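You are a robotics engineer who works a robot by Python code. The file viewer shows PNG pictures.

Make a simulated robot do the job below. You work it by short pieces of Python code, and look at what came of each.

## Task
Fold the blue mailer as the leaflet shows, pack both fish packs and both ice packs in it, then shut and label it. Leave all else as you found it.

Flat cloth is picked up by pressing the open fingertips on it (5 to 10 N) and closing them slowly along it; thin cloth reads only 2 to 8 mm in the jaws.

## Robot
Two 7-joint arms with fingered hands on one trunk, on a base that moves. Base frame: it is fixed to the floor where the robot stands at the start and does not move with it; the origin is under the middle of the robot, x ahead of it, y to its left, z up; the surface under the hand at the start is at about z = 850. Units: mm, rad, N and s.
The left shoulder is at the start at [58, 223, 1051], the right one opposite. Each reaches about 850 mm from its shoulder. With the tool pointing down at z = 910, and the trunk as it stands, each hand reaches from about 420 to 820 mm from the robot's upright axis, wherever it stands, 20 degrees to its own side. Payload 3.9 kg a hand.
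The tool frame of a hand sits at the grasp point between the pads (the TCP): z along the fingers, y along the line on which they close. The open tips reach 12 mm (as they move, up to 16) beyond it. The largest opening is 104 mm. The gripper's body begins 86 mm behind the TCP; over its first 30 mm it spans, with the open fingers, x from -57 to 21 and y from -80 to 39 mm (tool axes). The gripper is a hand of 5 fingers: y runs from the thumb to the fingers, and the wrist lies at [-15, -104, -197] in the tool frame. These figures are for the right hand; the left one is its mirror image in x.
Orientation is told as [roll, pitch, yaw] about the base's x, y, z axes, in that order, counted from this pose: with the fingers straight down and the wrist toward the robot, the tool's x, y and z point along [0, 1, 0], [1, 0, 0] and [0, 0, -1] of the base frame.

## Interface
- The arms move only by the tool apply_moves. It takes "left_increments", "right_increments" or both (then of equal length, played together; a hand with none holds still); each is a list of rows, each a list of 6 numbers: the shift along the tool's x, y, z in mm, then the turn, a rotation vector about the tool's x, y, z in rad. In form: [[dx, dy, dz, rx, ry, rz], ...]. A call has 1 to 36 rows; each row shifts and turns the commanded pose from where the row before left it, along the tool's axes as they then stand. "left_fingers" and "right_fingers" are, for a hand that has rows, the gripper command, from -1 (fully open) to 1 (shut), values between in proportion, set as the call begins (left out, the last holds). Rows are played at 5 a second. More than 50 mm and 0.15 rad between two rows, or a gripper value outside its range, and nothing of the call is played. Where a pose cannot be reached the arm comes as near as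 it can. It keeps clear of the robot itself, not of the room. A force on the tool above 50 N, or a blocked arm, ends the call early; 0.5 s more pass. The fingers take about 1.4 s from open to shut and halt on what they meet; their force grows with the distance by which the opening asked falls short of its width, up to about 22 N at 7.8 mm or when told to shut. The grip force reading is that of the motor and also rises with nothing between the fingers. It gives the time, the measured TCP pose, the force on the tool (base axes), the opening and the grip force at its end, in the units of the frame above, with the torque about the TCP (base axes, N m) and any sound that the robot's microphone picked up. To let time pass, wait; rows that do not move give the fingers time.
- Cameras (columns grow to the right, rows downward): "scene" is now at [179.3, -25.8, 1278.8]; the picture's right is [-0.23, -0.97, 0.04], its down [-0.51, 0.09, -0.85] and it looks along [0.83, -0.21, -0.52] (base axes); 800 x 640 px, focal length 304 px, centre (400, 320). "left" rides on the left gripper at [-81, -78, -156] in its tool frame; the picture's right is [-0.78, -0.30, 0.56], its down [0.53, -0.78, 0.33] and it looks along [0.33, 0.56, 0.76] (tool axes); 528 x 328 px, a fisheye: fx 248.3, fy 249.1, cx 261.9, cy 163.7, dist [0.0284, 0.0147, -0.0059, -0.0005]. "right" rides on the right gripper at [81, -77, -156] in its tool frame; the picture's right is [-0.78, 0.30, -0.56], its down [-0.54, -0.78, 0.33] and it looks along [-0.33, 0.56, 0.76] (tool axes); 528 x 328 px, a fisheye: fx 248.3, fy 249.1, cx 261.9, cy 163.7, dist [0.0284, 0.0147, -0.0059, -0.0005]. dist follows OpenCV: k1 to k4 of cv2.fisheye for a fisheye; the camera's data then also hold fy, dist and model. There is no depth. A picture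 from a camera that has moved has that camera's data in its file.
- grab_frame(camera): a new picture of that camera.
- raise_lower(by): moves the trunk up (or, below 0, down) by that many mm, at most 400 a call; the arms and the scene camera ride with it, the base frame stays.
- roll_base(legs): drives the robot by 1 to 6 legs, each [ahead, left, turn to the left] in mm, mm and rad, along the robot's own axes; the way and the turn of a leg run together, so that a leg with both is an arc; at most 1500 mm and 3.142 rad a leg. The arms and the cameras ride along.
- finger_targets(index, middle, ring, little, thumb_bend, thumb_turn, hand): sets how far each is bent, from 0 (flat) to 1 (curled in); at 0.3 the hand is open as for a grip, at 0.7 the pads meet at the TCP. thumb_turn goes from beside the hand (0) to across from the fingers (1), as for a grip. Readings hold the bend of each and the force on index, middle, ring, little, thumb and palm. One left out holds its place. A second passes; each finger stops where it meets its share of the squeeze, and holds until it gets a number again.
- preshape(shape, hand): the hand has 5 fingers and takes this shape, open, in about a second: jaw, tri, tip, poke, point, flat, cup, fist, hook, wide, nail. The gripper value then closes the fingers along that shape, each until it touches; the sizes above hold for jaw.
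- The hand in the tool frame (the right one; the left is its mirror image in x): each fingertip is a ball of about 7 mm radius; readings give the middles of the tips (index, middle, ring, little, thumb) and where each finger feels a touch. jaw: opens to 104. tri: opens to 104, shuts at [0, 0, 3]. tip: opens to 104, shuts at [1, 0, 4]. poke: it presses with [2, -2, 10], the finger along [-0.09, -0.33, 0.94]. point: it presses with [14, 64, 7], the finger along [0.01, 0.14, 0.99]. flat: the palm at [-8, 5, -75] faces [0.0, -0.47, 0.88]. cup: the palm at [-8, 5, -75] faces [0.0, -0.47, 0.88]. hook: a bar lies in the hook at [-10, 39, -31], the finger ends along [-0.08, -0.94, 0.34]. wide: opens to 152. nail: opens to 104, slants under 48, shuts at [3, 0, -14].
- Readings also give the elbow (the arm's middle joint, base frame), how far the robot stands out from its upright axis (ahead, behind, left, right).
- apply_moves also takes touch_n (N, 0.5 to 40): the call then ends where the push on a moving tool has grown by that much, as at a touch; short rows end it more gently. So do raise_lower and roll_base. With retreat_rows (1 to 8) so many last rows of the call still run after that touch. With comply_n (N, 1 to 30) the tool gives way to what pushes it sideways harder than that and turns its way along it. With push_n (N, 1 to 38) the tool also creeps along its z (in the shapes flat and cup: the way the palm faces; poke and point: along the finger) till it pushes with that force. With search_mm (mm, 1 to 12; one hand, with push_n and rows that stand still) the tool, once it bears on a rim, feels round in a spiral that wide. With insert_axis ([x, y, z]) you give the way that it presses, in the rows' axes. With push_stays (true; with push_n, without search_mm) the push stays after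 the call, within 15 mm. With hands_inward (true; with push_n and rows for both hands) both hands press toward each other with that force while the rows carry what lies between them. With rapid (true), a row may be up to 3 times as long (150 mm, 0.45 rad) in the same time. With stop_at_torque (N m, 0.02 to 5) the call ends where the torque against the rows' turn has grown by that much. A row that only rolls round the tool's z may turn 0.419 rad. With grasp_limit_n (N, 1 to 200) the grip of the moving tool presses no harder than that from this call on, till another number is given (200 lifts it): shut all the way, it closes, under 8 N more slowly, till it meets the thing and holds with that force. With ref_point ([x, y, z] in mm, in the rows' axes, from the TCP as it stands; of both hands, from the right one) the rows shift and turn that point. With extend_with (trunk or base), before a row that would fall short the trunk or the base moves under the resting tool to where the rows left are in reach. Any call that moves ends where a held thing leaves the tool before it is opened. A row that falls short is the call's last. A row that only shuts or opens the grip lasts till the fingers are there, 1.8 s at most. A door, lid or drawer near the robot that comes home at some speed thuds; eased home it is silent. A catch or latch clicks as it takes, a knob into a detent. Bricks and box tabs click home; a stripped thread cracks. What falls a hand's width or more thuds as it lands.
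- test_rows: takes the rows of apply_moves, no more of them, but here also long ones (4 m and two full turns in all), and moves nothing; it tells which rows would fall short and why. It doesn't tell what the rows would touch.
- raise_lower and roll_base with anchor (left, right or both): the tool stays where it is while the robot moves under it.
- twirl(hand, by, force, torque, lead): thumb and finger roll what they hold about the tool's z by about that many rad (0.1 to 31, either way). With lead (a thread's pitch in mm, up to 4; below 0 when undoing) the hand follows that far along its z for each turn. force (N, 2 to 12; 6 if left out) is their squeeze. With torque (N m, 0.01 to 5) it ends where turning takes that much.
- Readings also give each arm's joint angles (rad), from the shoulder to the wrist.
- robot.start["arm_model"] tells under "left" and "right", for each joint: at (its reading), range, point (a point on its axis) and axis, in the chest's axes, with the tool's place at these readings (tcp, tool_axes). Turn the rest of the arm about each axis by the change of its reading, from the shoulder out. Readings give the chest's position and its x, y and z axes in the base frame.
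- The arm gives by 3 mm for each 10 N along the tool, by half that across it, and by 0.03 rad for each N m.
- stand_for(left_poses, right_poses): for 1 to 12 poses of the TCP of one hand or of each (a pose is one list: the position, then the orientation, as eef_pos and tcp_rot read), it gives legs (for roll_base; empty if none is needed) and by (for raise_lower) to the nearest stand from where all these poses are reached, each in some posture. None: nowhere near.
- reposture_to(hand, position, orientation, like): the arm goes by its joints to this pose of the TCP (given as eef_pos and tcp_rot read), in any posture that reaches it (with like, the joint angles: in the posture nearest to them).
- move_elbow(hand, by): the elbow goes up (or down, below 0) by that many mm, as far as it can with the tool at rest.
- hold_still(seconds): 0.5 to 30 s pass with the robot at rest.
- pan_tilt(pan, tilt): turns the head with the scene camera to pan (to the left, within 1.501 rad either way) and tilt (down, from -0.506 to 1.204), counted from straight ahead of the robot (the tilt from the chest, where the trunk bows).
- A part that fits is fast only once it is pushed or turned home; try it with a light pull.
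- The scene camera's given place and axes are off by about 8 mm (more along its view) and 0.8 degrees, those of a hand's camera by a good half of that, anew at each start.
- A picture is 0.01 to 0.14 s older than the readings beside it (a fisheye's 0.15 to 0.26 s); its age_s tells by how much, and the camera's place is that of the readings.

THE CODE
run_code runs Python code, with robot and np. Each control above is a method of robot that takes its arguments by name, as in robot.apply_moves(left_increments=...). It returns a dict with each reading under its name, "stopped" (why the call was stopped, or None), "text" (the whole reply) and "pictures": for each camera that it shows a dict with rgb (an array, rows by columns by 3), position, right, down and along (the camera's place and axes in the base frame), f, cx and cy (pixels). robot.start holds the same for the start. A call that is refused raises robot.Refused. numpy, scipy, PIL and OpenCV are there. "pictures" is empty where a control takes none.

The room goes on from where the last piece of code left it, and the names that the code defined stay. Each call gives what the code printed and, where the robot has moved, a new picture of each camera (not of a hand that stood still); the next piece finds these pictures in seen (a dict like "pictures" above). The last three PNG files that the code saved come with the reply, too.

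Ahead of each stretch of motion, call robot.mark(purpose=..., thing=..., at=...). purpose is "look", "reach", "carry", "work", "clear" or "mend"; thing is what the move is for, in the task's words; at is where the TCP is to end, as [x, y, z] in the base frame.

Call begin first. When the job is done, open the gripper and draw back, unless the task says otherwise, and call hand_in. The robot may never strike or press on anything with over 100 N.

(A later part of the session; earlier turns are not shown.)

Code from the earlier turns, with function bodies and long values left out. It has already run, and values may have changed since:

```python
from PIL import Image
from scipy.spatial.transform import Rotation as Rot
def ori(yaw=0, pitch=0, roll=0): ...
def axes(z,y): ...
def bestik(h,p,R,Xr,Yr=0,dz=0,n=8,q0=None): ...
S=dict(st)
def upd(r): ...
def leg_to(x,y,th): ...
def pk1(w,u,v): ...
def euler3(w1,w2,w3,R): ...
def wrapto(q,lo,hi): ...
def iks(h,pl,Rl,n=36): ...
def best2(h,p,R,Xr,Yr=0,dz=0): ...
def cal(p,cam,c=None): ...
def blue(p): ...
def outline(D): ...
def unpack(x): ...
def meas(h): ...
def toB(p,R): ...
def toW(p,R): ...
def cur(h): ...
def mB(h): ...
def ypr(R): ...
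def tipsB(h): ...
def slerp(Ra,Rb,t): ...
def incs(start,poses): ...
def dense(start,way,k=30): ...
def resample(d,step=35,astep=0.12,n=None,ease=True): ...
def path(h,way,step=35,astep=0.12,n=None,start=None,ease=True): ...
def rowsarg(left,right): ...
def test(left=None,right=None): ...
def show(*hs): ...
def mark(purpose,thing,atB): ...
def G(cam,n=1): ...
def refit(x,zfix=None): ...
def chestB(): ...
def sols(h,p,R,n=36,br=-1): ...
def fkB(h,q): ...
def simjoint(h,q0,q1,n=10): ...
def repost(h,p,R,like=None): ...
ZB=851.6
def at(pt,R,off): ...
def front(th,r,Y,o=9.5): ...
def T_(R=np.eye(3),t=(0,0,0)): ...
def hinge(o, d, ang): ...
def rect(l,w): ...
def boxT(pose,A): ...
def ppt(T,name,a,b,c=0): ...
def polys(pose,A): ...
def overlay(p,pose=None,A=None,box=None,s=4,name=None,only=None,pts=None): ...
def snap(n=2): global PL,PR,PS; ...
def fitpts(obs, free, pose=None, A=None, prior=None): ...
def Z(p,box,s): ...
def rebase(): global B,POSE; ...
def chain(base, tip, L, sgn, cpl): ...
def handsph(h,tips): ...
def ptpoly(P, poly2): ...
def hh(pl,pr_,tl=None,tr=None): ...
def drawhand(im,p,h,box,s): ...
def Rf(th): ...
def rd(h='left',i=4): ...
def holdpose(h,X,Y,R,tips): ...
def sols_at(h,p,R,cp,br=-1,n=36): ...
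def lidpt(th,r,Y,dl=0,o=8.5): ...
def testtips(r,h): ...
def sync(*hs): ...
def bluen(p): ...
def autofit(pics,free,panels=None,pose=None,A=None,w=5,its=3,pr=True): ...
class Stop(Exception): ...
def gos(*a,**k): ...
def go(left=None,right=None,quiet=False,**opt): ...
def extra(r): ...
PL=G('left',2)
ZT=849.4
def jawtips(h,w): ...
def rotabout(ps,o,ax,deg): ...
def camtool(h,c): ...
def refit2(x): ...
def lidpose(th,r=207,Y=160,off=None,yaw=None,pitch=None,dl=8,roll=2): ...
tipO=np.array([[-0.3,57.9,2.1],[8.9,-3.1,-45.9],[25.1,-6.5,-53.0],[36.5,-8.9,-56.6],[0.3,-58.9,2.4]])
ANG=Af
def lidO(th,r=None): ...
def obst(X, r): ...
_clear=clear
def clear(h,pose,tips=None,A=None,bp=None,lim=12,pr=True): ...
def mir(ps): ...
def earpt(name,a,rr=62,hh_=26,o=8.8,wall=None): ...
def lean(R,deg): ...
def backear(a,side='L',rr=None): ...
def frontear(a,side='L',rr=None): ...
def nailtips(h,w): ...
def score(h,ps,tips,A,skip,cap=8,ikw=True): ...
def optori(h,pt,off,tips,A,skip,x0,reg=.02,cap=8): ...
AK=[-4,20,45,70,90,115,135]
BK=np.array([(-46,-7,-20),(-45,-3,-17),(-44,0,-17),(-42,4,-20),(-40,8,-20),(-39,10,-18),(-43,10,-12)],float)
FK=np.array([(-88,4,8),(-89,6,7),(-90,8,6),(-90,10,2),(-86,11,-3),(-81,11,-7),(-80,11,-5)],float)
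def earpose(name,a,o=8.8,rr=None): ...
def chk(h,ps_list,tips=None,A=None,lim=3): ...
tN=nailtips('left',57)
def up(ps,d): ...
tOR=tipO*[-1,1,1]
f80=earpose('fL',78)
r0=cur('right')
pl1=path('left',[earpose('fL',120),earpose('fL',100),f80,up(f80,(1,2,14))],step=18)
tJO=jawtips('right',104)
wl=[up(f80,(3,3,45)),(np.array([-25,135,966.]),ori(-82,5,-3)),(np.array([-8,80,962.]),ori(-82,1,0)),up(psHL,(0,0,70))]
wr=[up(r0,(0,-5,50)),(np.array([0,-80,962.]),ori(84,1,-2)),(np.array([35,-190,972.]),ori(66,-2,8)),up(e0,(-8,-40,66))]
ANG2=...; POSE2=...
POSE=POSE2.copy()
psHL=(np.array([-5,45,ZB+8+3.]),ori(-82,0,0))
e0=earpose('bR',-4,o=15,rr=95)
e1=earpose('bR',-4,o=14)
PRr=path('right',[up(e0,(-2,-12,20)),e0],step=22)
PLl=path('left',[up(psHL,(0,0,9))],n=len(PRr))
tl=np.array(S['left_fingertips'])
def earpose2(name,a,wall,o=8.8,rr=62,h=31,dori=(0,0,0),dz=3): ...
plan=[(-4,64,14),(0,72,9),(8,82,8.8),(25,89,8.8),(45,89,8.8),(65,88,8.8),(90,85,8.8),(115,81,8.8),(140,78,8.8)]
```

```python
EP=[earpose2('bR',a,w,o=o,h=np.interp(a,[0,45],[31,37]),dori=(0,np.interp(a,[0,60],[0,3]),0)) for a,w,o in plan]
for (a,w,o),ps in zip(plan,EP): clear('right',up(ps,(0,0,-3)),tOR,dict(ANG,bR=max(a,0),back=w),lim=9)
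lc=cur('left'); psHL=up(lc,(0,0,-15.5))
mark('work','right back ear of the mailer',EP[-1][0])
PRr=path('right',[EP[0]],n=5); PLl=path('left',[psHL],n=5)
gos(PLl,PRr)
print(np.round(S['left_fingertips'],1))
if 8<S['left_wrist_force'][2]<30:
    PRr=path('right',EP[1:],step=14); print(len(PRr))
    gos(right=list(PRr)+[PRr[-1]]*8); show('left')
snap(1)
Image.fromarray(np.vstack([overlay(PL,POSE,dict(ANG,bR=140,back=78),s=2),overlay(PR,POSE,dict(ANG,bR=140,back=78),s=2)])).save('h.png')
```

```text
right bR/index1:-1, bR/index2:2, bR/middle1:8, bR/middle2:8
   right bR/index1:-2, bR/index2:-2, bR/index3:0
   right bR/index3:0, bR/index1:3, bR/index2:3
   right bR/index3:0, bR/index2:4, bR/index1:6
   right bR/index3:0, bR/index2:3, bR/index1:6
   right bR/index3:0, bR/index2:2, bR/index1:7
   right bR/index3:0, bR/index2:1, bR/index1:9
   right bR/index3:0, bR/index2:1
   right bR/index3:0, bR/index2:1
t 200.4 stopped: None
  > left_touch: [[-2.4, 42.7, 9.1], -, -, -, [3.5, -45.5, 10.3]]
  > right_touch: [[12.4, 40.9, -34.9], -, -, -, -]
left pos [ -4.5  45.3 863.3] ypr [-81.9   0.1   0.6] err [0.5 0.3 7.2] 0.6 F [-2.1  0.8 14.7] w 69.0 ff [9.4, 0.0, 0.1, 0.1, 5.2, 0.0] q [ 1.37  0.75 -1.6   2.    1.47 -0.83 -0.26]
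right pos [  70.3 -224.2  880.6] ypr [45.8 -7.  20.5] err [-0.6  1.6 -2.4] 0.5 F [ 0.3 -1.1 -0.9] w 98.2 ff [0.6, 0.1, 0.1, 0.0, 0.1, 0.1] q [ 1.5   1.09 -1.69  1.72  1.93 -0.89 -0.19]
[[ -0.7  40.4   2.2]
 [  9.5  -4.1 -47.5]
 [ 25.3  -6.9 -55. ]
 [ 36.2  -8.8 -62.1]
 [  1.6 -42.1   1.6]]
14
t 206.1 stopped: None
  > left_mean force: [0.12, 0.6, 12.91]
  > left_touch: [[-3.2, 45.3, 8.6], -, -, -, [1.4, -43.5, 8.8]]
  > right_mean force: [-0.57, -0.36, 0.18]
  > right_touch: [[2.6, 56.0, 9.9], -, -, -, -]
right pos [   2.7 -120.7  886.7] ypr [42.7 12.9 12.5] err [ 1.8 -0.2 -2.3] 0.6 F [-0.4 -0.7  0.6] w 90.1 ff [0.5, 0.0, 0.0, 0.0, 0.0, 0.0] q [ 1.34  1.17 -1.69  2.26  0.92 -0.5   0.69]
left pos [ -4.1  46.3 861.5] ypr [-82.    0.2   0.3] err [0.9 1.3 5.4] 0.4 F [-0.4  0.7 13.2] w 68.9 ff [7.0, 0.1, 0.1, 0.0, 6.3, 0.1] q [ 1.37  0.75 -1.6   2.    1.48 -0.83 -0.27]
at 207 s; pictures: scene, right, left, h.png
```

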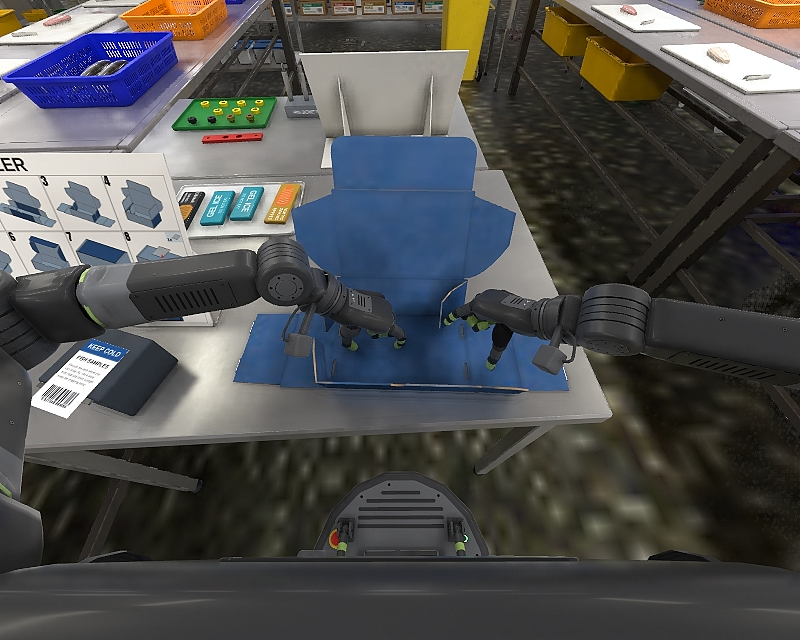

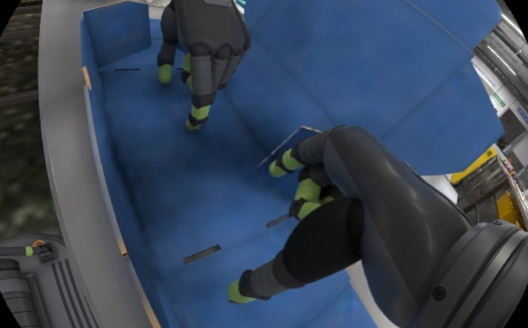

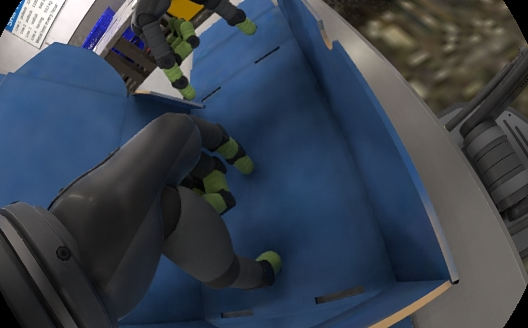

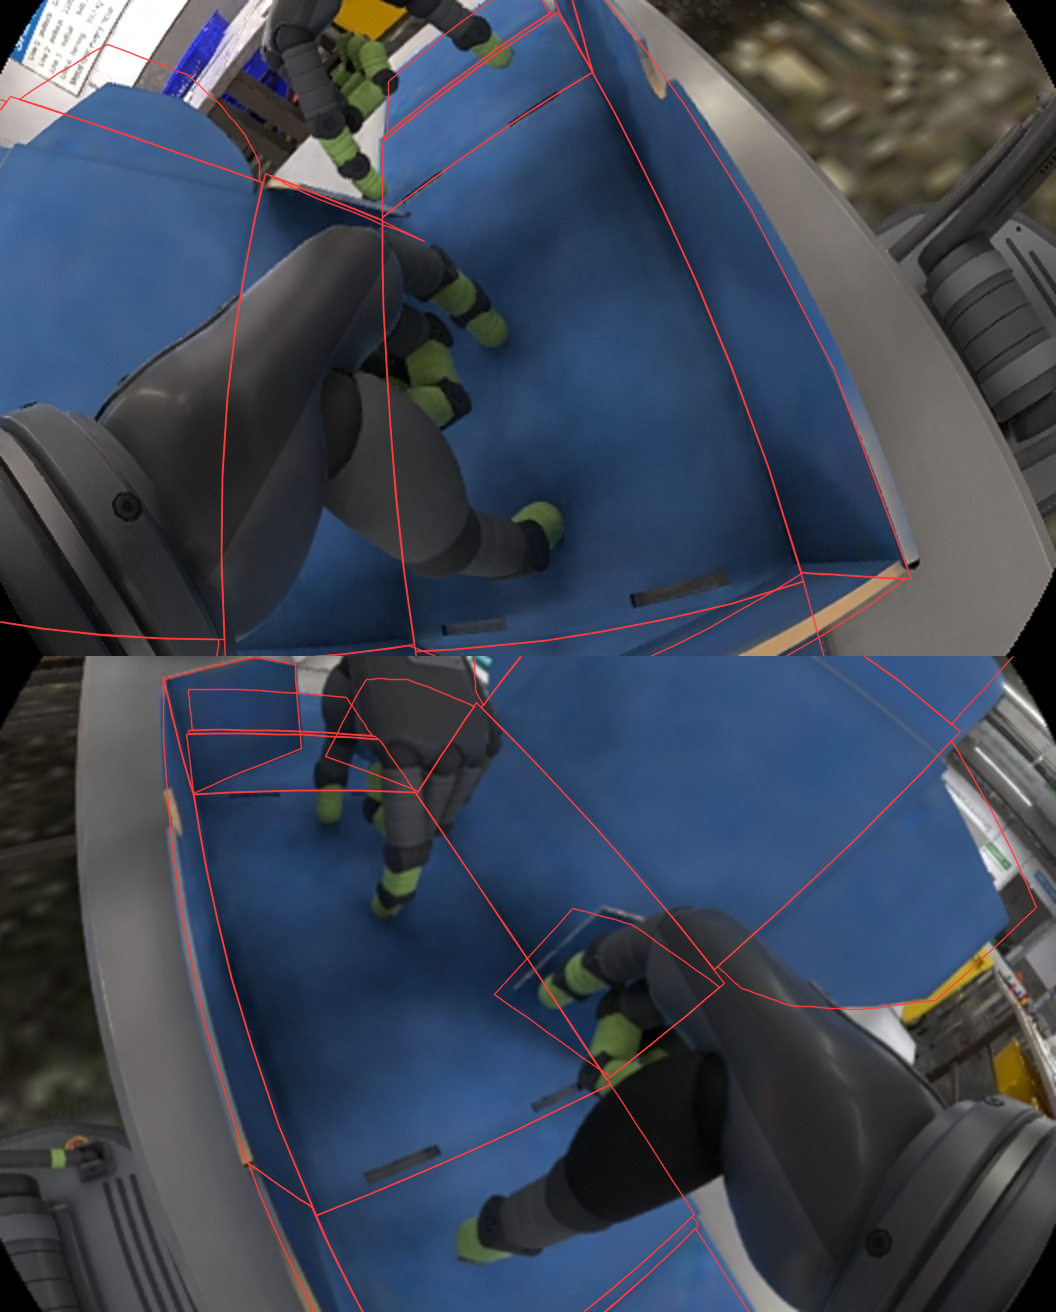

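```python
ANG.update(bR=77,back=70)
planF=[(-4,74,13),(0,78,9),(8,84,8.8),(25,89,8.8),(45,89,8.8),(65,88,8.8),(90,86,8.8),(115,84,8.8),(142,82,8.8)]
EF=[earpose2('fR',a,w,o=o,h=np.interp(a,[0,45],[31,35]),dori=(0,np.interp(a,[0,60],[0,2]),0),dz=2.5) for a,w,o in planF]
for (a,w,o),ps in zip(planF,EF): print(a,ps[0].round(),ypr(ps[1]).round(),hh(mB('left'),ps)[0],round(sols('right',*ps)[0][0],2),end=' '); clear('right',up(ps,(0,0,-2.5)),tOR,dict(ANG,fR=max(a,0),front=w),lim=9)
f0=earpose2('fR',-4,74,o=14,rr=98)
wr=[EP[7],EP[6],EP[5],(np.array([-45,-245,890.]),ori(60,4,8)),(np.array([-85,-285,890.]),ori(80,4,-3)),f0,EF[0]]
PRr=path('right',wr,step=26); print(len(PRr)); chk('right',PRr[3:],tOR,lim=7); test(right=list(PRr)+list(path('right',EF[1:],step=16,start=EF[0])))
```

```text
-4 [-107. -242.  877.] [88.  4. -8.] 186 0.15    right fR/middle1:6, fR/index1:7, fR/index2:7, fR/index3:8, fR/middle2:9
0 [ -97. -243.  880.] [88.  4. -8.] 182 0.18    right fR/index3:1, fR/index2:1, fR/index1:1, fR/middle1:7
8 [ -85. -243.  882.] [89.  5. -7.] 178 0.23    right fR/index3:0, fR/index2:2, fR/index1:5
25 [ -63. -241.  882.] [89.  7. -7.] 167 0.32    right fR/index3:0, fR/index2:2, fR/index1:8
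45 [ -43. -230.  882.] [90.  9. -6.] 152 0.4    right fR/index3:0, fR/index2:1, iR/thumb3:6, fR/index1:7, table/thumb3:9
65 [ -29. -214.  881.] [90. 12. -3.] 134 0.48    right fR/index2:-1, fR/index3:-1, iR/thumb3:3, fR/index1:5, table/thumb3:6
90 [ -24. -189.  882.] [86. 13.  3.] 108 0.51    right fR/index2:-2, fR/index3:-2, iR/thumb3:3, fR/index1:5, table/thumb3:5
115 [ -32. -161.  884.] [81. 13.  7.] 82 0.46    right fR/index2:-1, fR/index3:-1, iR/thumb3:4, sR/thumb3:5, fR/index1:6, oR/thumb3:7, table/thumb3:7
142 [ -50. -136.  884.] [80. 13.  5.] 65 0.35    right fR/index3:0, fR/index2:0, oR/thumb3:4, fR/index1:5, table/thumb3:7
14
  chk right 10 {'fR/index1': 6, 'fR/index2': 6, 'fR/middle1': 7}
every row is in reach
right fingertips at the last pose, as now bent (base frame): [[541.0, -321.0, 890.0], [519.0, -382.0, 926.0], [531.0, -394.0, 932.0], [540.0, -402.0, 937.0], [485.0, -410.0, 867.0]]
at 209 s; pictures: scene
```

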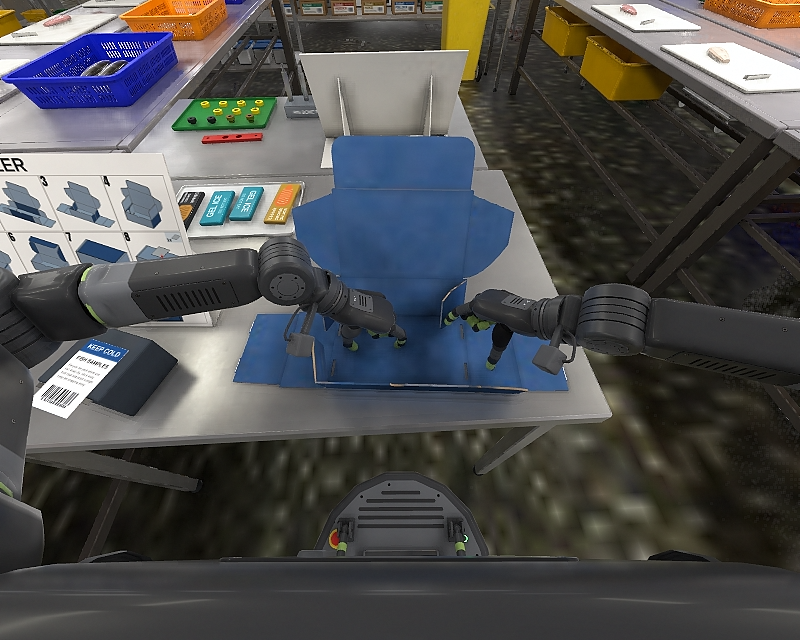

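```python
EF=[up(p,(0,0,2.5)) for p in EF]
wr=[EP[7],EP[6],EP[5],(np.array([-45,-245,890.]),ori(60,4,8)),(np.array([-85,-285,890.]),ori(80,4,-3)),up(f0,(0,0,2)),EF[0]]
mark('reach','right front ear of the mailer',EF[0][0])
gos(right=path('right',wr,step=26),right_fingers=-1)
snap(1); P1=PR
mark('work','right front ear of the mailer',EF[-1][0])
if max(S['right_finger forces'])<2:
    PRr=path('right',EF[1:],step=15); gos(right=list(PRr)+[PRr[-1]]*8); show('left')
snap(1)
A_=dict(ANG,fR=140,front=80)
Image.fromarray(np.vstack([overlay(P1,POSE,ANG,s=2),overlay(PR,POSE,A_,s=2)])).save('h.png')
overlay(PS,POSE,A_,(200,110,640,440),3,'s.png');
```

```text
t 213.0 stopped: None
  > left_touch: [[-3.3, 44.7, 9.2], -, -, -, [2.1, -43.8, 9.4]]
right pos [-109.4 -239.1  877.1] ypr [87.4  4.4 -7.7] err [-2.1  2.6 -2.2] 0.8 F [ 0.4 -0.6 -0.3] w 92.7 ff [0.1, 0.1, 0.1, 0.0, 0.0, 0.0] q [ 1.39  1.61 -1.72  2.39  1.83 -0.72 -1.03]
t 218.1 stopped: None
  > left_mean force: [0.2, 0.05, 13.95]
  > left_touch: [[-2.7, 44.1, 8.5], -, -, -, [1.8, -45.3, 9.9]]
  > right_mean force: [0.11, -0.62, 0.3]
  > right_touch: [[2.3, 55.9, 9.4], -, -, -, -]
right pos [ -49.7 -135.   884.6] ypr [79.6 13.5  5.4] err [-0.1  0.6 -1.5] 0.7 F [ 0.1 -1.5  0.4] w 91.9 ff [0.7, 0.0, 0.0, 0.1, 0.0, 0.0] q [ 1.55  1.2  -1.87  2.18  2.   -0.55 -0.76]
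left pos [ -4.6  45.5 862.6] ypr [-82.1  -0.3   0.3] err [0.4 0.5 6.5] 0.5 F [ 0.7 -1.  13.6] w 69.5 ff [6.0, 0.1, 0.0, 0.0, 7.7, 0.0] q [ 1.38  0.75 -1.6   2.    1.48 -0.84 -0.26]
at 219 s; pictures: scene, right, h.png, s.png
```

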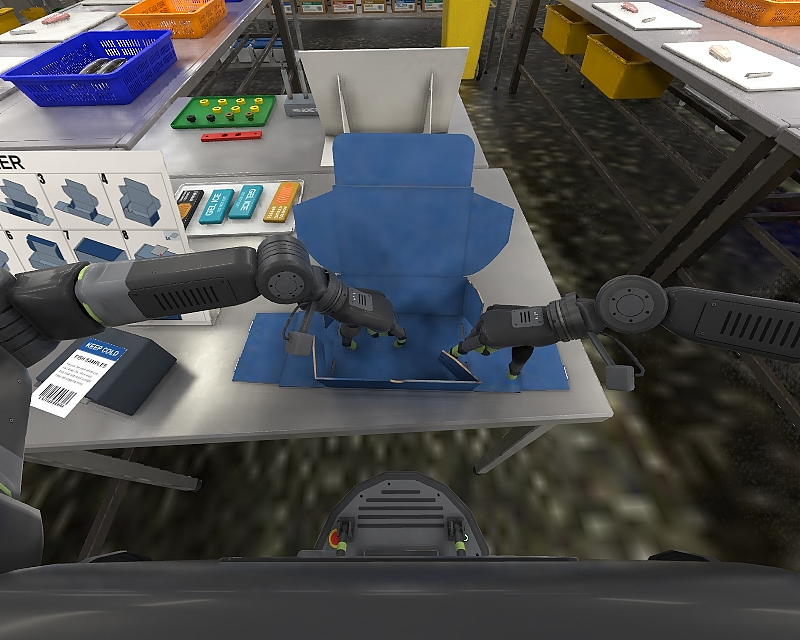

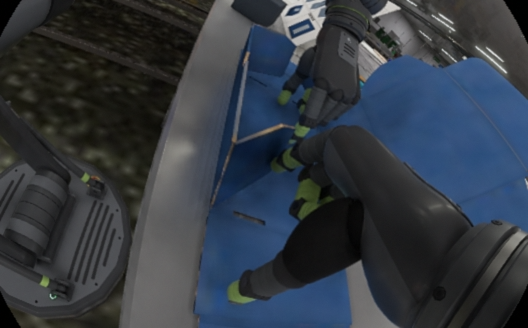

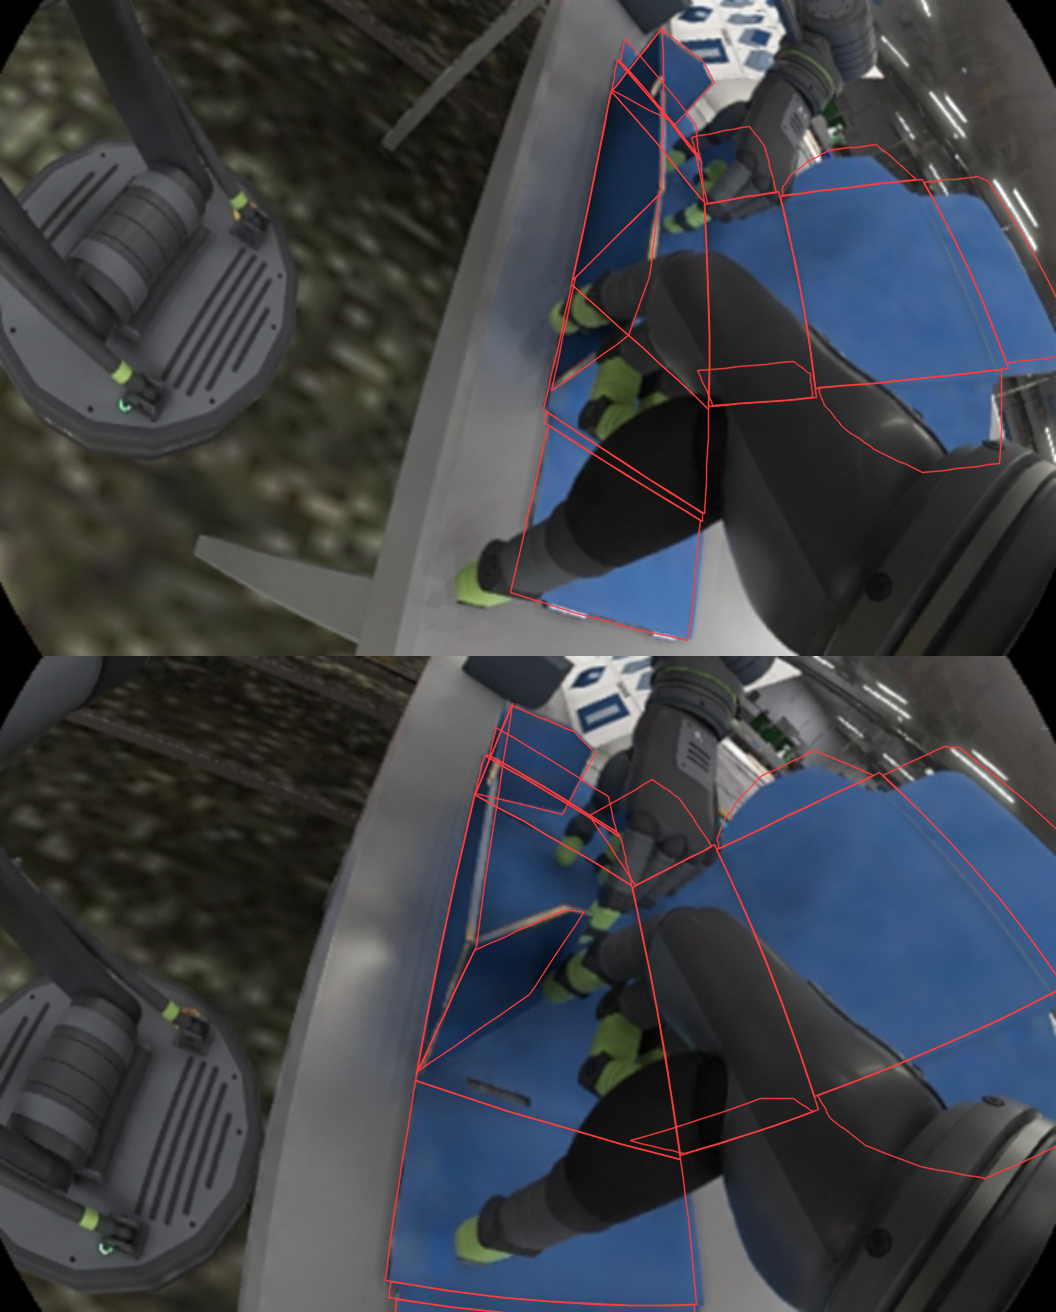

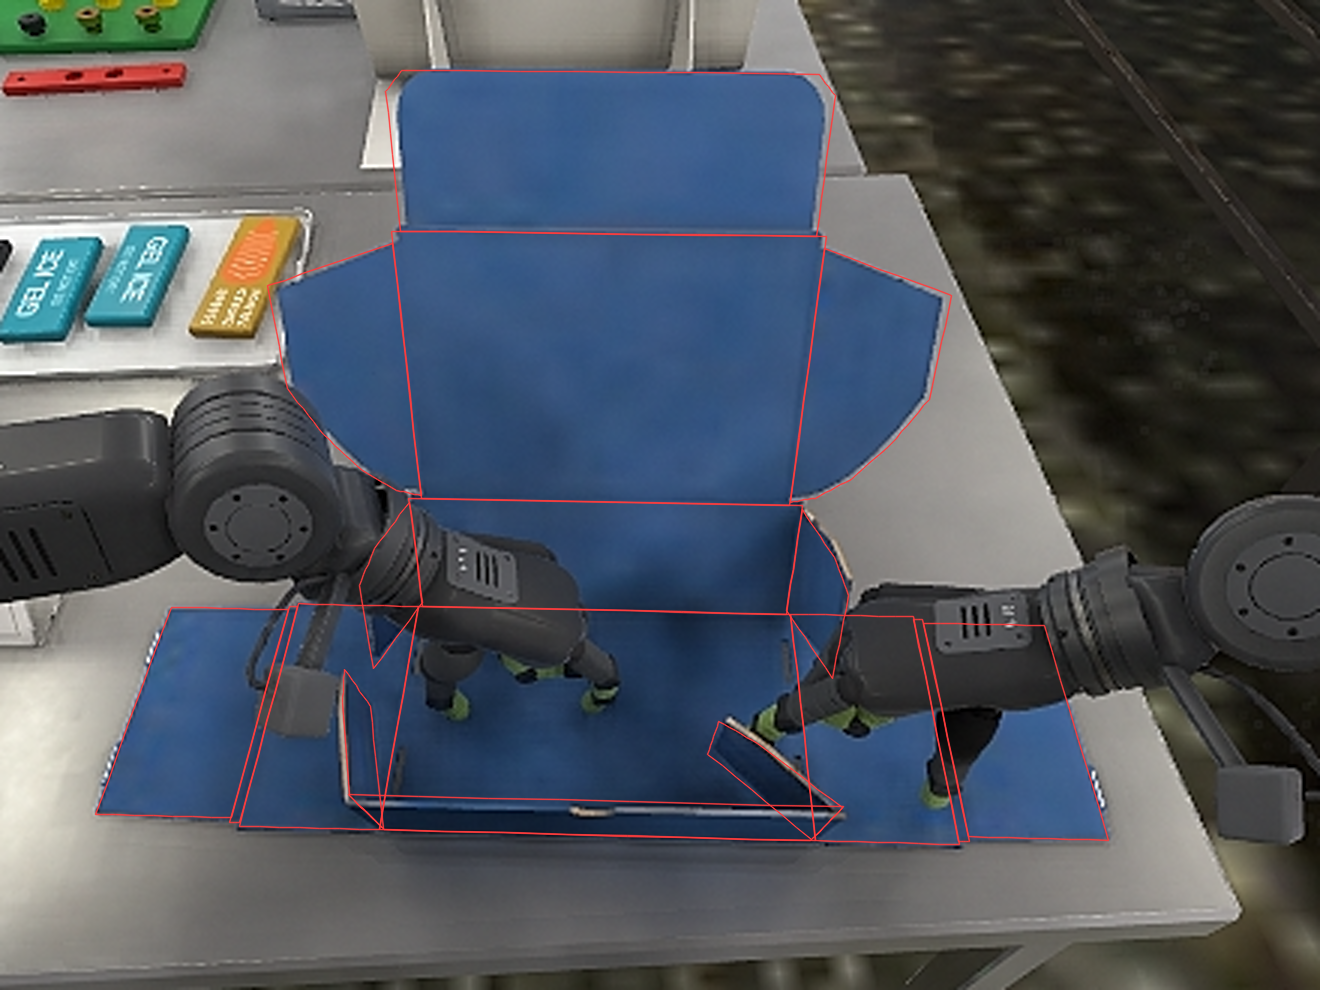

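```python
ANG.update(fR=78,front=78,back=67)
D=76
def ntips(h,w):
    # nail shape tips, measured: w=104,69,57,44
    W=[0,25,44,57,69,104]; yi=[8,20,30,35,40.5,58]; zi=[-14,-14,-14,-6,1.3,2]; yt=[-8,-20,-30,-36,-42,-59]; zt=[-14,-14,-14,-8,1.6,2.4]
    t=tipO.copy(); t[0]=[-.5,np.interp(w,W,yi),np.interp(w,W,zi)]; t[4]=[0,np.interp(w,W,yt),np.interp(w,W,zt)]; return t*([1,1,1] if h=='left' else [-1,1,1])
t44=ntips('right',44)
for yaw in (90,75,60):
  for pit in (45,30,15,-10,-40):
    pt=(0,-282-D,839) if pit>=30 else (0,-211-D-70*np.cos(np.radians(17-pit))-9*np.sin(np.radians(17-pit)),851+70*np.sin(np.radians(17-pit))-9*np.cos(np.radians(17-pit)))
    R=Rot.from_euler('x',np.radians(pit)).as_matrix()@ori(yaw,0,0); ps=at(pt,R,t44[4]); s=sols('right',*ps)
    print(yaw,pit,ypr(R).round(),(round(s[0][0],2),s[0][1].round(2)) if s else None)
print(robot.start['arm_model']['right'])
```

```text
90 45 [90. 45.  0.] (np.float64(0.37), array([ 0.29,  0.96, -0.26,  1.24,  2.42, -1.64, -1.74]))
90 30 [90. 30.  0.] (np.float64(0.52), array([ 0.28,  1.05, -0.29,  1.43,  2.25, -1.49, -1.64]))
90 15 [90. 15.  0.] (np.float64(0.67), array([ 0.49,  1.24, -0.65,  1.61,  2.19, -1.26, -1.54]))
90 -10 [ 90. -10.   0.] (np.float64(0.66), array([ 1.63,  1.31, -1.87,  1.86,  1.94, -1.06, -1.15]))
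90 -40 [ 90. -40.  -0.] (np.float64(0.51), array([ 1.6 ,  1.07, -1.76,  2.01,  1.45, -1.43, -0.6 ]))
75 45 [69. 43. 15.] (np.float64(0.44), array([ 0.18,  0.97, -0.18,  1.32,  2.43, -1.47, -1.53]))
75 30 [73. 29.  8.] (np.float64(0.62), array([ 0.16,  1.06, -0.19,  1.5 ,  2.24, -1.32, -1.42]))
75 15 [74. 14.  4.] (np.float64(0.8), array([ 0.19,  1.15, -0.25,  1.68,  2.02, -1.21, -1.25]))
75 -10 [ 75. -10.  -3.] (np.float64(0.59), array([ 1.67,  1.36, -1.92,  1.93,  1.82, -0.92, -0.87]))
75 -40 [ 71. -38. -12.] (np.float64(0.43), array([ 1.62,  1.11, -1.79,  2.08,  1.29, -1.36, -0.32]))
60 45 [51. 38. 27.] (np.float64(0.45), array([ 0.07,  0.99, -0.09,  1.4 ,  2.41, -1.3 , -1.31]))
60 30 [56. 26. 16.] (np.float64(0.75), array([ 0.03,  0.96,  0.04,  1.58,  2.05, -1.26, -1.12]))
60 15 [59. 13.  8.] (np.float64(0.76), array([ 0.15,  1.29, -0.34,  1.75,  2.08, -0.93, -1.06]))
60 -10 [60. -9. -5.] (np.float64(0.51), array([ 1.75,  1.4 , -2.01,  2.  ,  1.62, -0.8 , -0.52]))
60 -40 [ 53. -34. -23.] (np.float64(0.36), array([ 1.94,  1.08, -2.18,  2.15,  1.16, -1.19,  0.04]))
{'at': [0.18902, 2.05722, 0.26512, 1.9066, 1.84167, -1.07024, 0.48189], 'range': [[-1.15192, 2.96706], [-0.40143, 2.56563], [-2.56563, 2.56563], [0.03491, 2.51327], [-2.86234, 2.86234], [-2.00713, 2.00713], [-3.00197, 3.00197]], 'point': [[38.2, -151.9, 0.7], [38.2, -221.4, 0.8], [29.5, -308.2, 46.0], [27.2, -508.3, 159.8], [116.9, -484.8, 194.0], [298.3, -401.1, 242.4], [338.4, -401.1, 204.7]], 'axis': [[-0.0003, -1.0, 0.0015], [-0.9819, 0.0, -0.1894], [-0.0888, -0.8832, 0.4604], [-0.4188, 0.4525, 0.7873], [0.8825, 0.4071, 0.2355], [0.3182, -0.8855, 0.3385], [0.7274, -0.0009, -0.6862]], 'slides': [False, False, False, False, False, False, False], 'tcp': [434.4, -386.3, 65.5], 'tool_axes': [[-0.0002, 1.0, -0.0016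], [0.9858, 0.0005, 0.1679], [0.1679, -0.0016, -0.9858]]}
at 219 s; pictures: none, as the robot has not moved
```

```python
D=85
t34=ntips('right',34); TH=t34[4]
def thumbpose(u,z,pit,X=0,Y0=-126,yaw=80,off=None):
    R=Rot.from_euler('x',np.radians(pit)).as_matrix()@ori(yaw,0,0); return at((X,Y0-u,z),R,TH if off is None else off)
pre=thumbpose(168+22,843,36,X=-5,Y0=-126-D)
wr=[EF[7],EF[6],up(EF[5],(0,-10,3)),thumbpose(130,885,22,X=-18,Y0=-126-D),thumbpose(186,868,32,X=-8,Y0=-126-D),pre]
PRr=path('right',wr,step=24); n=len(PRr)
pl=path('left',[up(cur('left'),(0,-D,0))],n=n-4); PLl=[cur('left')]*3+list(pl)+[pl[-1]]
print(n,[hh(a,b,None,t34)[0] for a,b in zip(PLl,PRr)])
for a,b in zip(PLl[2:],PRr[2:]):
    bp=POSE.copy(); bp[1]=a[0][1]-PLl[0][0][1]; o=_clear('right',b,t34,ANG,bp,8,False); o={k:round(v) for k,v in o.items() if k[0]!='table' or b[0][1]>-330}
    if o: print(b[0].round(),o)
r=test(PLl,PRr)
if 'every row is in reach' in r['text']:
    mark('work','blue mailer: slide it so that the right side panel overhangs the table edge',PLl[-1][0])
    gos(PLl,PRr,right_fingers=0.346)
    print(np.round(S['right_fingertips'],1)); print(tipsB('right').round(1))
    snap(2); P0=POSE.copy(); P0[1]=-D
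    POSE2,ANG2=autofit([PS,PL,PR],['x','y','yaw','back','front'],panels=['iL','iR','oL','oR','lid','tuck','dL','dR'],pose=P0,w=7)
    overlay(PS,POSE2,ANG2,(240,110,720,440),3,'s.png')
    Image.fromarray(np.vstack([overlay(PL,POSE2,ANG2,s=2),overlay(PR,POSE2,ANG2,s=2)])).save('h.png')
```

```text
13 [84, 97, 116, 132, 143, 155, 167, 180, 193, 207, 221, 229, 233]
[ -25. -185.  885.] {('fR', 'index1'): -9, ('fR', 'index2'): -9, ('fR', 'index3'): 0}
[ -26. -207.  885.] {('fR', 'index1'): 6, ('fR', 'index2'): 6}
every row is in reach
left fingertips at the last pose, as now bent (base frame): [[583.0, -329.0, 853.0], [602.0, -287.0, 902.0], [619.0, -288.0, 910.0], [630.0, -290.0, 917.0], [608.0, -250.0, 853.0]]
right fingertips at the last pose, as now bent (base frame): [[494.0, -566.0, 868.0], [466.0, -633.0, 878.0], [477.0, -648.0, 880.0], [484.0, -658.0, 884.0], [443.0, -639.0, 806.0]]
t 224.3 stopped: None
  > left_touch: [[-2.6, 43.5, 8.9], -, -, -, [0.3, -44.8, 10.1]]
left pos [ -4.4 -37.3 862.3] ypr [-82.1  -0.5   0.3] err [0.6 2.7 6.2] 0.6 F [ 0.6  7.1 18.1] w 68.8 ff [5.5, 0.0, 0.1, 0.0, 12.0, 0.1] q [ 1.38  0.5  -1.61  1.91  1.34 -0.85 -0.05]
right pos [  -0.7 -374.5  843.5] ypr [77.3 35.8  7.5] err [ 0.  -1.5 -2.5] 0.5 F [-0.4 -0.4 -0.2] w 34.1 ff [0.0, 0.0, 0.1, 0.0, 0.0, 0.0] q [ 0.75  1.31 -1.19  1.26  2.85 -1.37 -1.93]
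[[  2.5  24.1 -14. ]
 [ -9.5  -3.9 -45.8]
 [-25.2  -7.3 -54.5]
 [-35.2  -7.8 -61.4]
 [  2.1 -24.6 -15. ]]
[[   1.2 -363.4  869.1]
 [   8.  -406.2  877.1]
 [  22.9 -416.3  880.4]
 [  32.6 -422.2  884.6]
 [  -7.1 -402.6  841.4]]
autofit 69 med 0.64 {'x': 0.5, 'y': -86.6, 'yaw': 1.7, 'back': 65.6, 'front': 78.0}
at 224 s; pictures: scene, right, left, s.png, h.png
```

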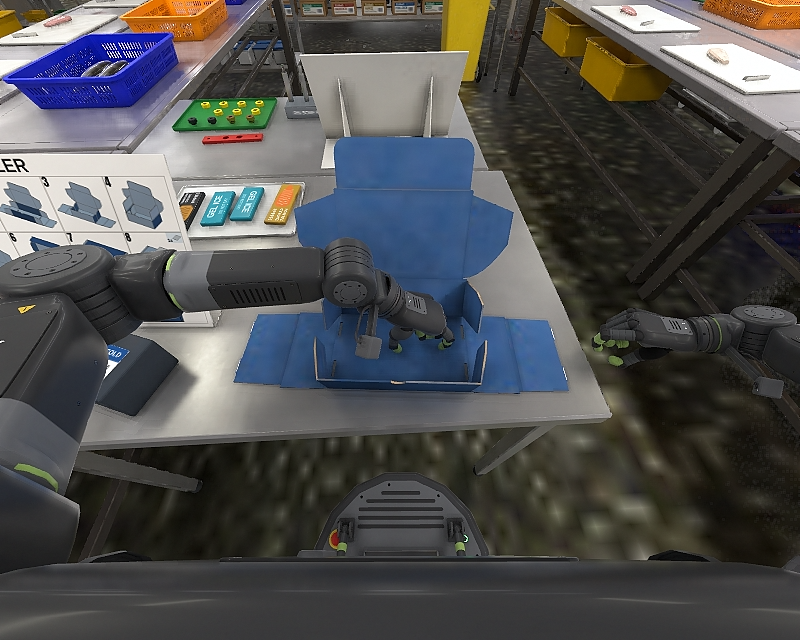

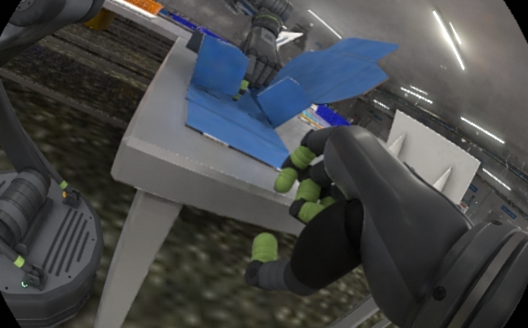

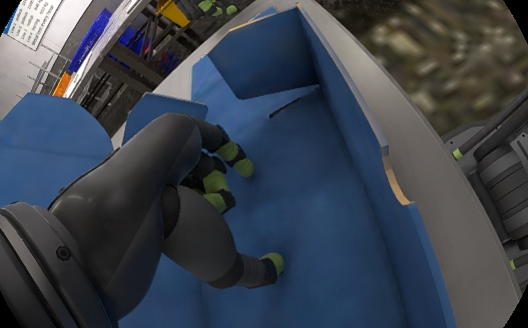

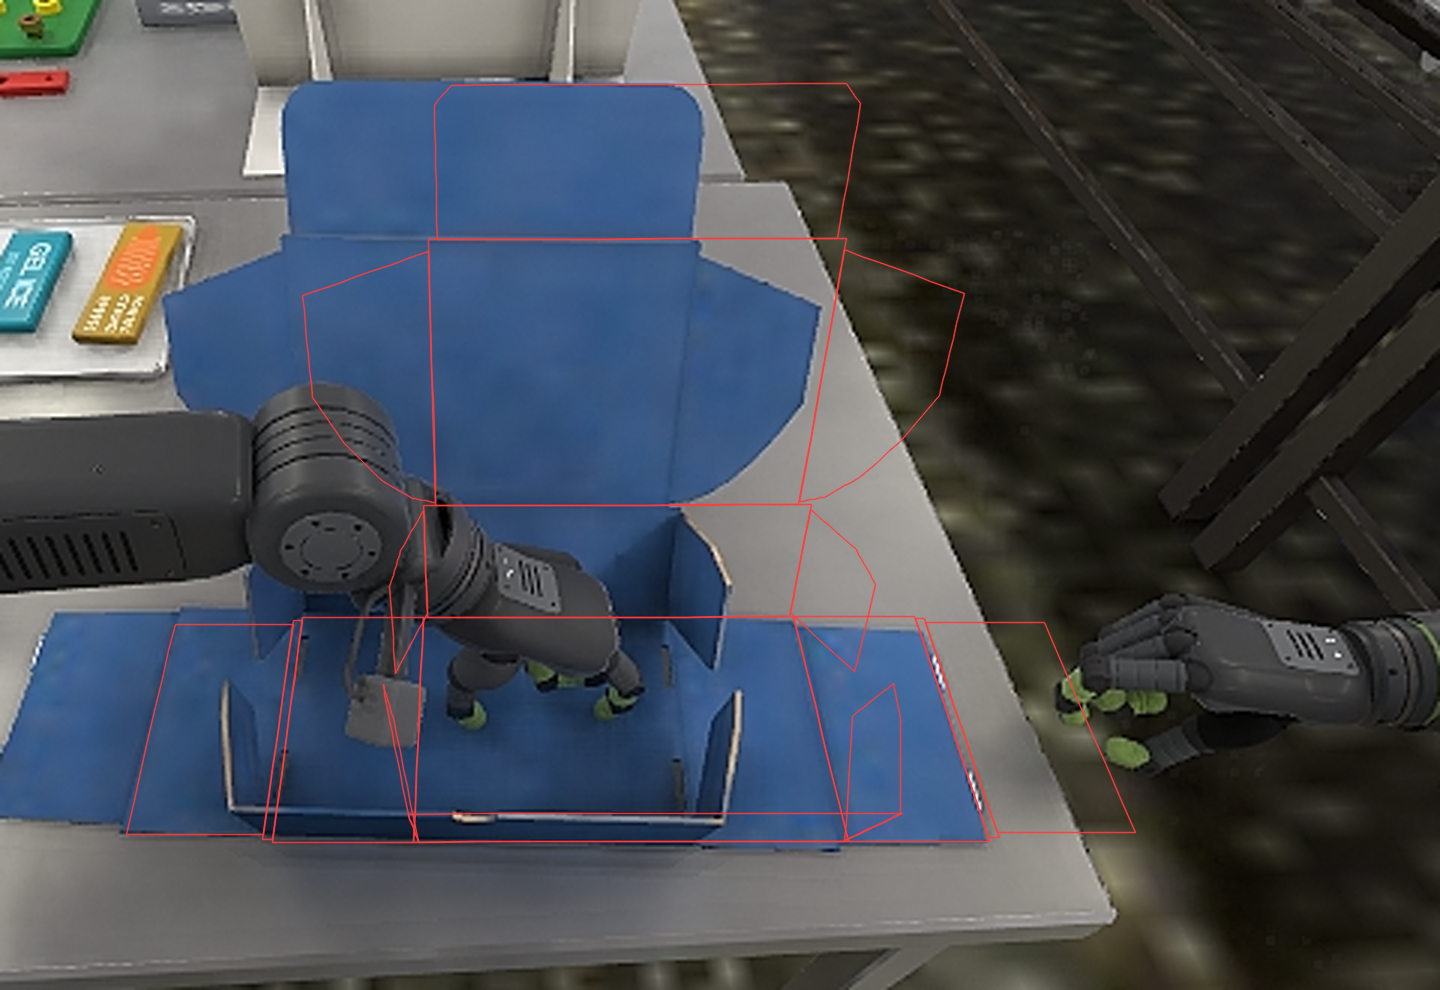

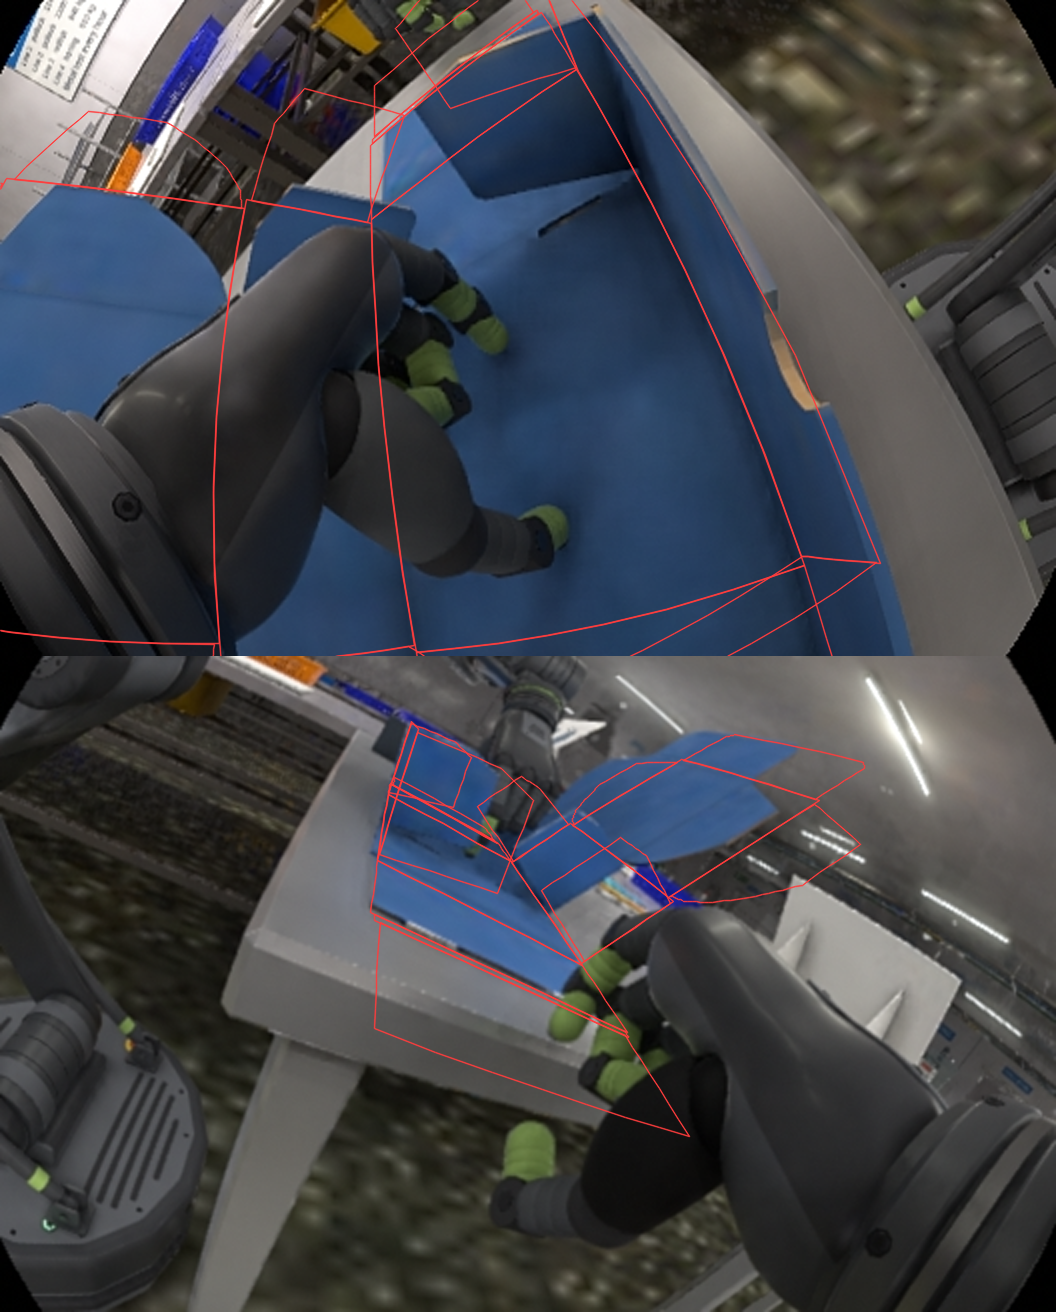

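```python
POSE2,ANG2=autofit([PS,PL,PR],['x','y','yaw','back','front'],panels=['iL','iR','oL','oR','lid','tuck','dL','dR'],w=6)
ANG2['front']=78
im=overlay(PR,POSE2,ANG2,s=3,pts=[(-114,-353,ZT),(0,-346,ZT),(80,-341,ZT),(200,-333,ZT)],name='h.png')
def idxpose(X,Y,z,pit,yaw=78,off=None):
    R=Rot.from_euler('x',np.radians(pit)).as_matrix()@ori(yaw,0,0); return at((X,Y,z),R,tOR[0] if off is None else off)
i0=idxpose(28,-256,ZB+8+8,20); print(i0[0],(tOR@i0[1].T+i0[0]).round()); clear('right',i0,tOR,lim=15)
C_,r_r,nm_=handsph('right',tOR); Xs=C_@i0[1].T+i0[0]-[0,0,8]
edge=lambda X: -353+(X+114)*48/743
print([(n,round(edge(x[0])-x[1]-rr)) for x,rr,n in zip(Xs,r_r,nm_) if x[2]-rr<ZT+2 and n[0]=='t'])
```

```text
autofit 188 med 0.57 {'x': -0.9, 'y': -0.1, 'yaw': -0.1, 'back': 65.8, 'front': 78.0}
[  16.26 -310.    850.18] [[  28. -256.  868.]
 [  24. -330.  892.]
 [  39. -339.  896.]
 [  50. -345.  898.]
 [   4. -363.  828.]]
   right table/thumb3:-30, table/thumb2:-11, iR/index3:8, table/index3:11
[('thumb2', 12), ('thumb2', 12), ('thumb2', 13), ('thumb2', 13), ('thumb3', 13), ('thumb3', 12), ('thumb3', 10), ('thumb3', 9)]
at 224 s; pictures: h.png
```

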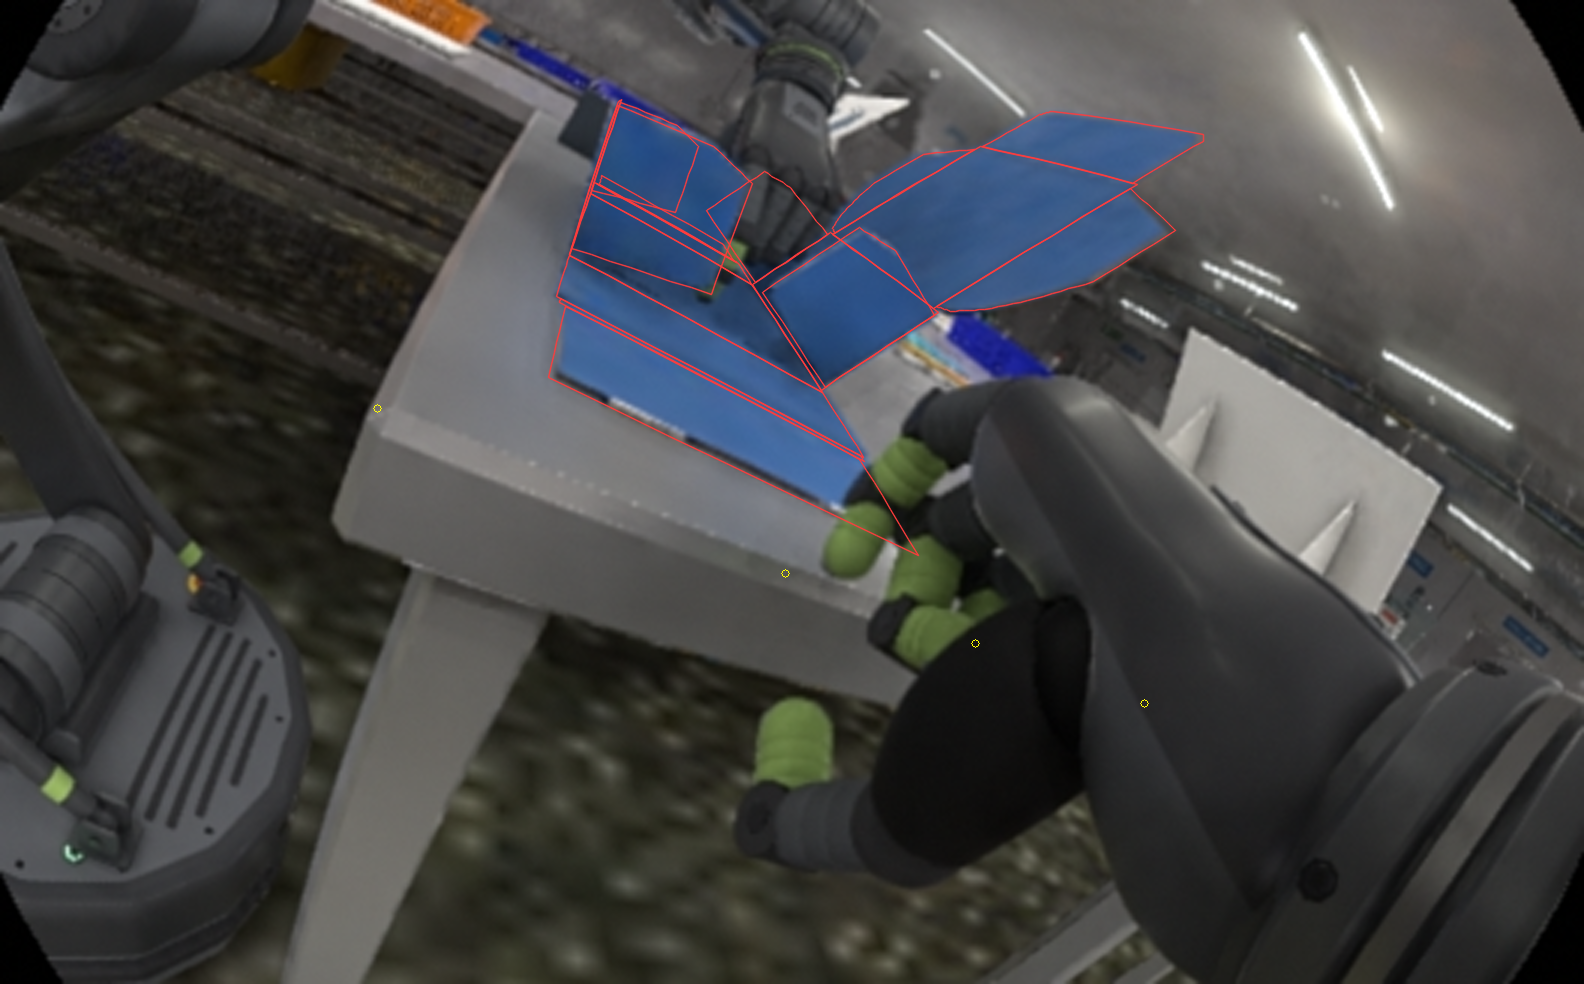

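```python
POSE=POSE2.copy(); ANG.update(back=66)
i0=idxpose(28,-260,ZB+8+9,20)
mark('mend','blue mailer: draw its right side panel out over the table edge',i0[0]+[0,-86,-7])
PRr=path('right',[idxpose(12,-320,880,28),i0],step=18); n=len(PRr)
lm=mB('left'); PLl=path('left',[(np.array([-5,-40,874.]),cur('left')[1])],n=3); PLl=list(PLl)+[PLl[-1]]*(n-3)
gos(PLl,PRr,left_fingers=-0.39,right_fingers=-1)
print(tipsB('right').round(1))
r=go(right=path('right',[up(i0,(0,0,-12))],n=3,ease=False),touch_n=1.5); print(tipsB('right').round(1))
```

```text
t 226.7 stopped: None
left pos [ -7.3 -37.9 872. ] ypr [-82.2  -0.5   0.1] err [-2.3  2.1 -2. ] 0.5 F [-0.4  0.5 -1.2] w 71.6 ff [0.1, 0.1, 0.0, 0.0, 0.1, 0.0] q [ 1.39  0.5  -1.6   1.92  1.36 -0.87 -0.04]
right pos [  15.8 -313.6  848.1] ypr [76.9 20.1  5. ] err [-0.4  0.4 -3.1] 0.8 F [-0.3 -1.2  0.1] w 97.4 ff [0.0, 0.0, 0.0, 0.0, 0.0, 0.0] q [ 0.86  1.35 -1.19  1.62  2.48 -1.01 -1.55]
[[  27.6 -259.   866.5]
 [  24.6 -335.1  888.8]
 [  39.3 -344.4  894.5]
 [  49.  -349.2  900. ]
 [   3.4 -367.   825.5]]
t 228.2 stopped: stopped in row 3 (right hand): the force on the tool changed by as much as was asked; the commanded pose now lies on the row's line, as far along as the tool got
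  > right_touch: [[-0.2, 56.8, 7.3], -, -, -, -]
right pos [  14.8 -312.6  841.3] ypr [76.9 20.1  4.8] err [-0.5  1.   0.9] 0.0 F [0.  0.2 1.9] w 104.4 ff [1.9, 0.1, 0.1, 0.0, 0.0, 0.0] q [ 0.84  1.34 -1.19  1.61  2.49 -1.   -1.57]
[[  26.6 -258.1  859.8]
 [  23.4 -334.2  882.1]
 [  38.1 -343.5  887.8]
 [  47.8 -348.3  893.3]
 [   2.4 -366.   818.6]]
at 228 s; pictures: scene, right, left
```

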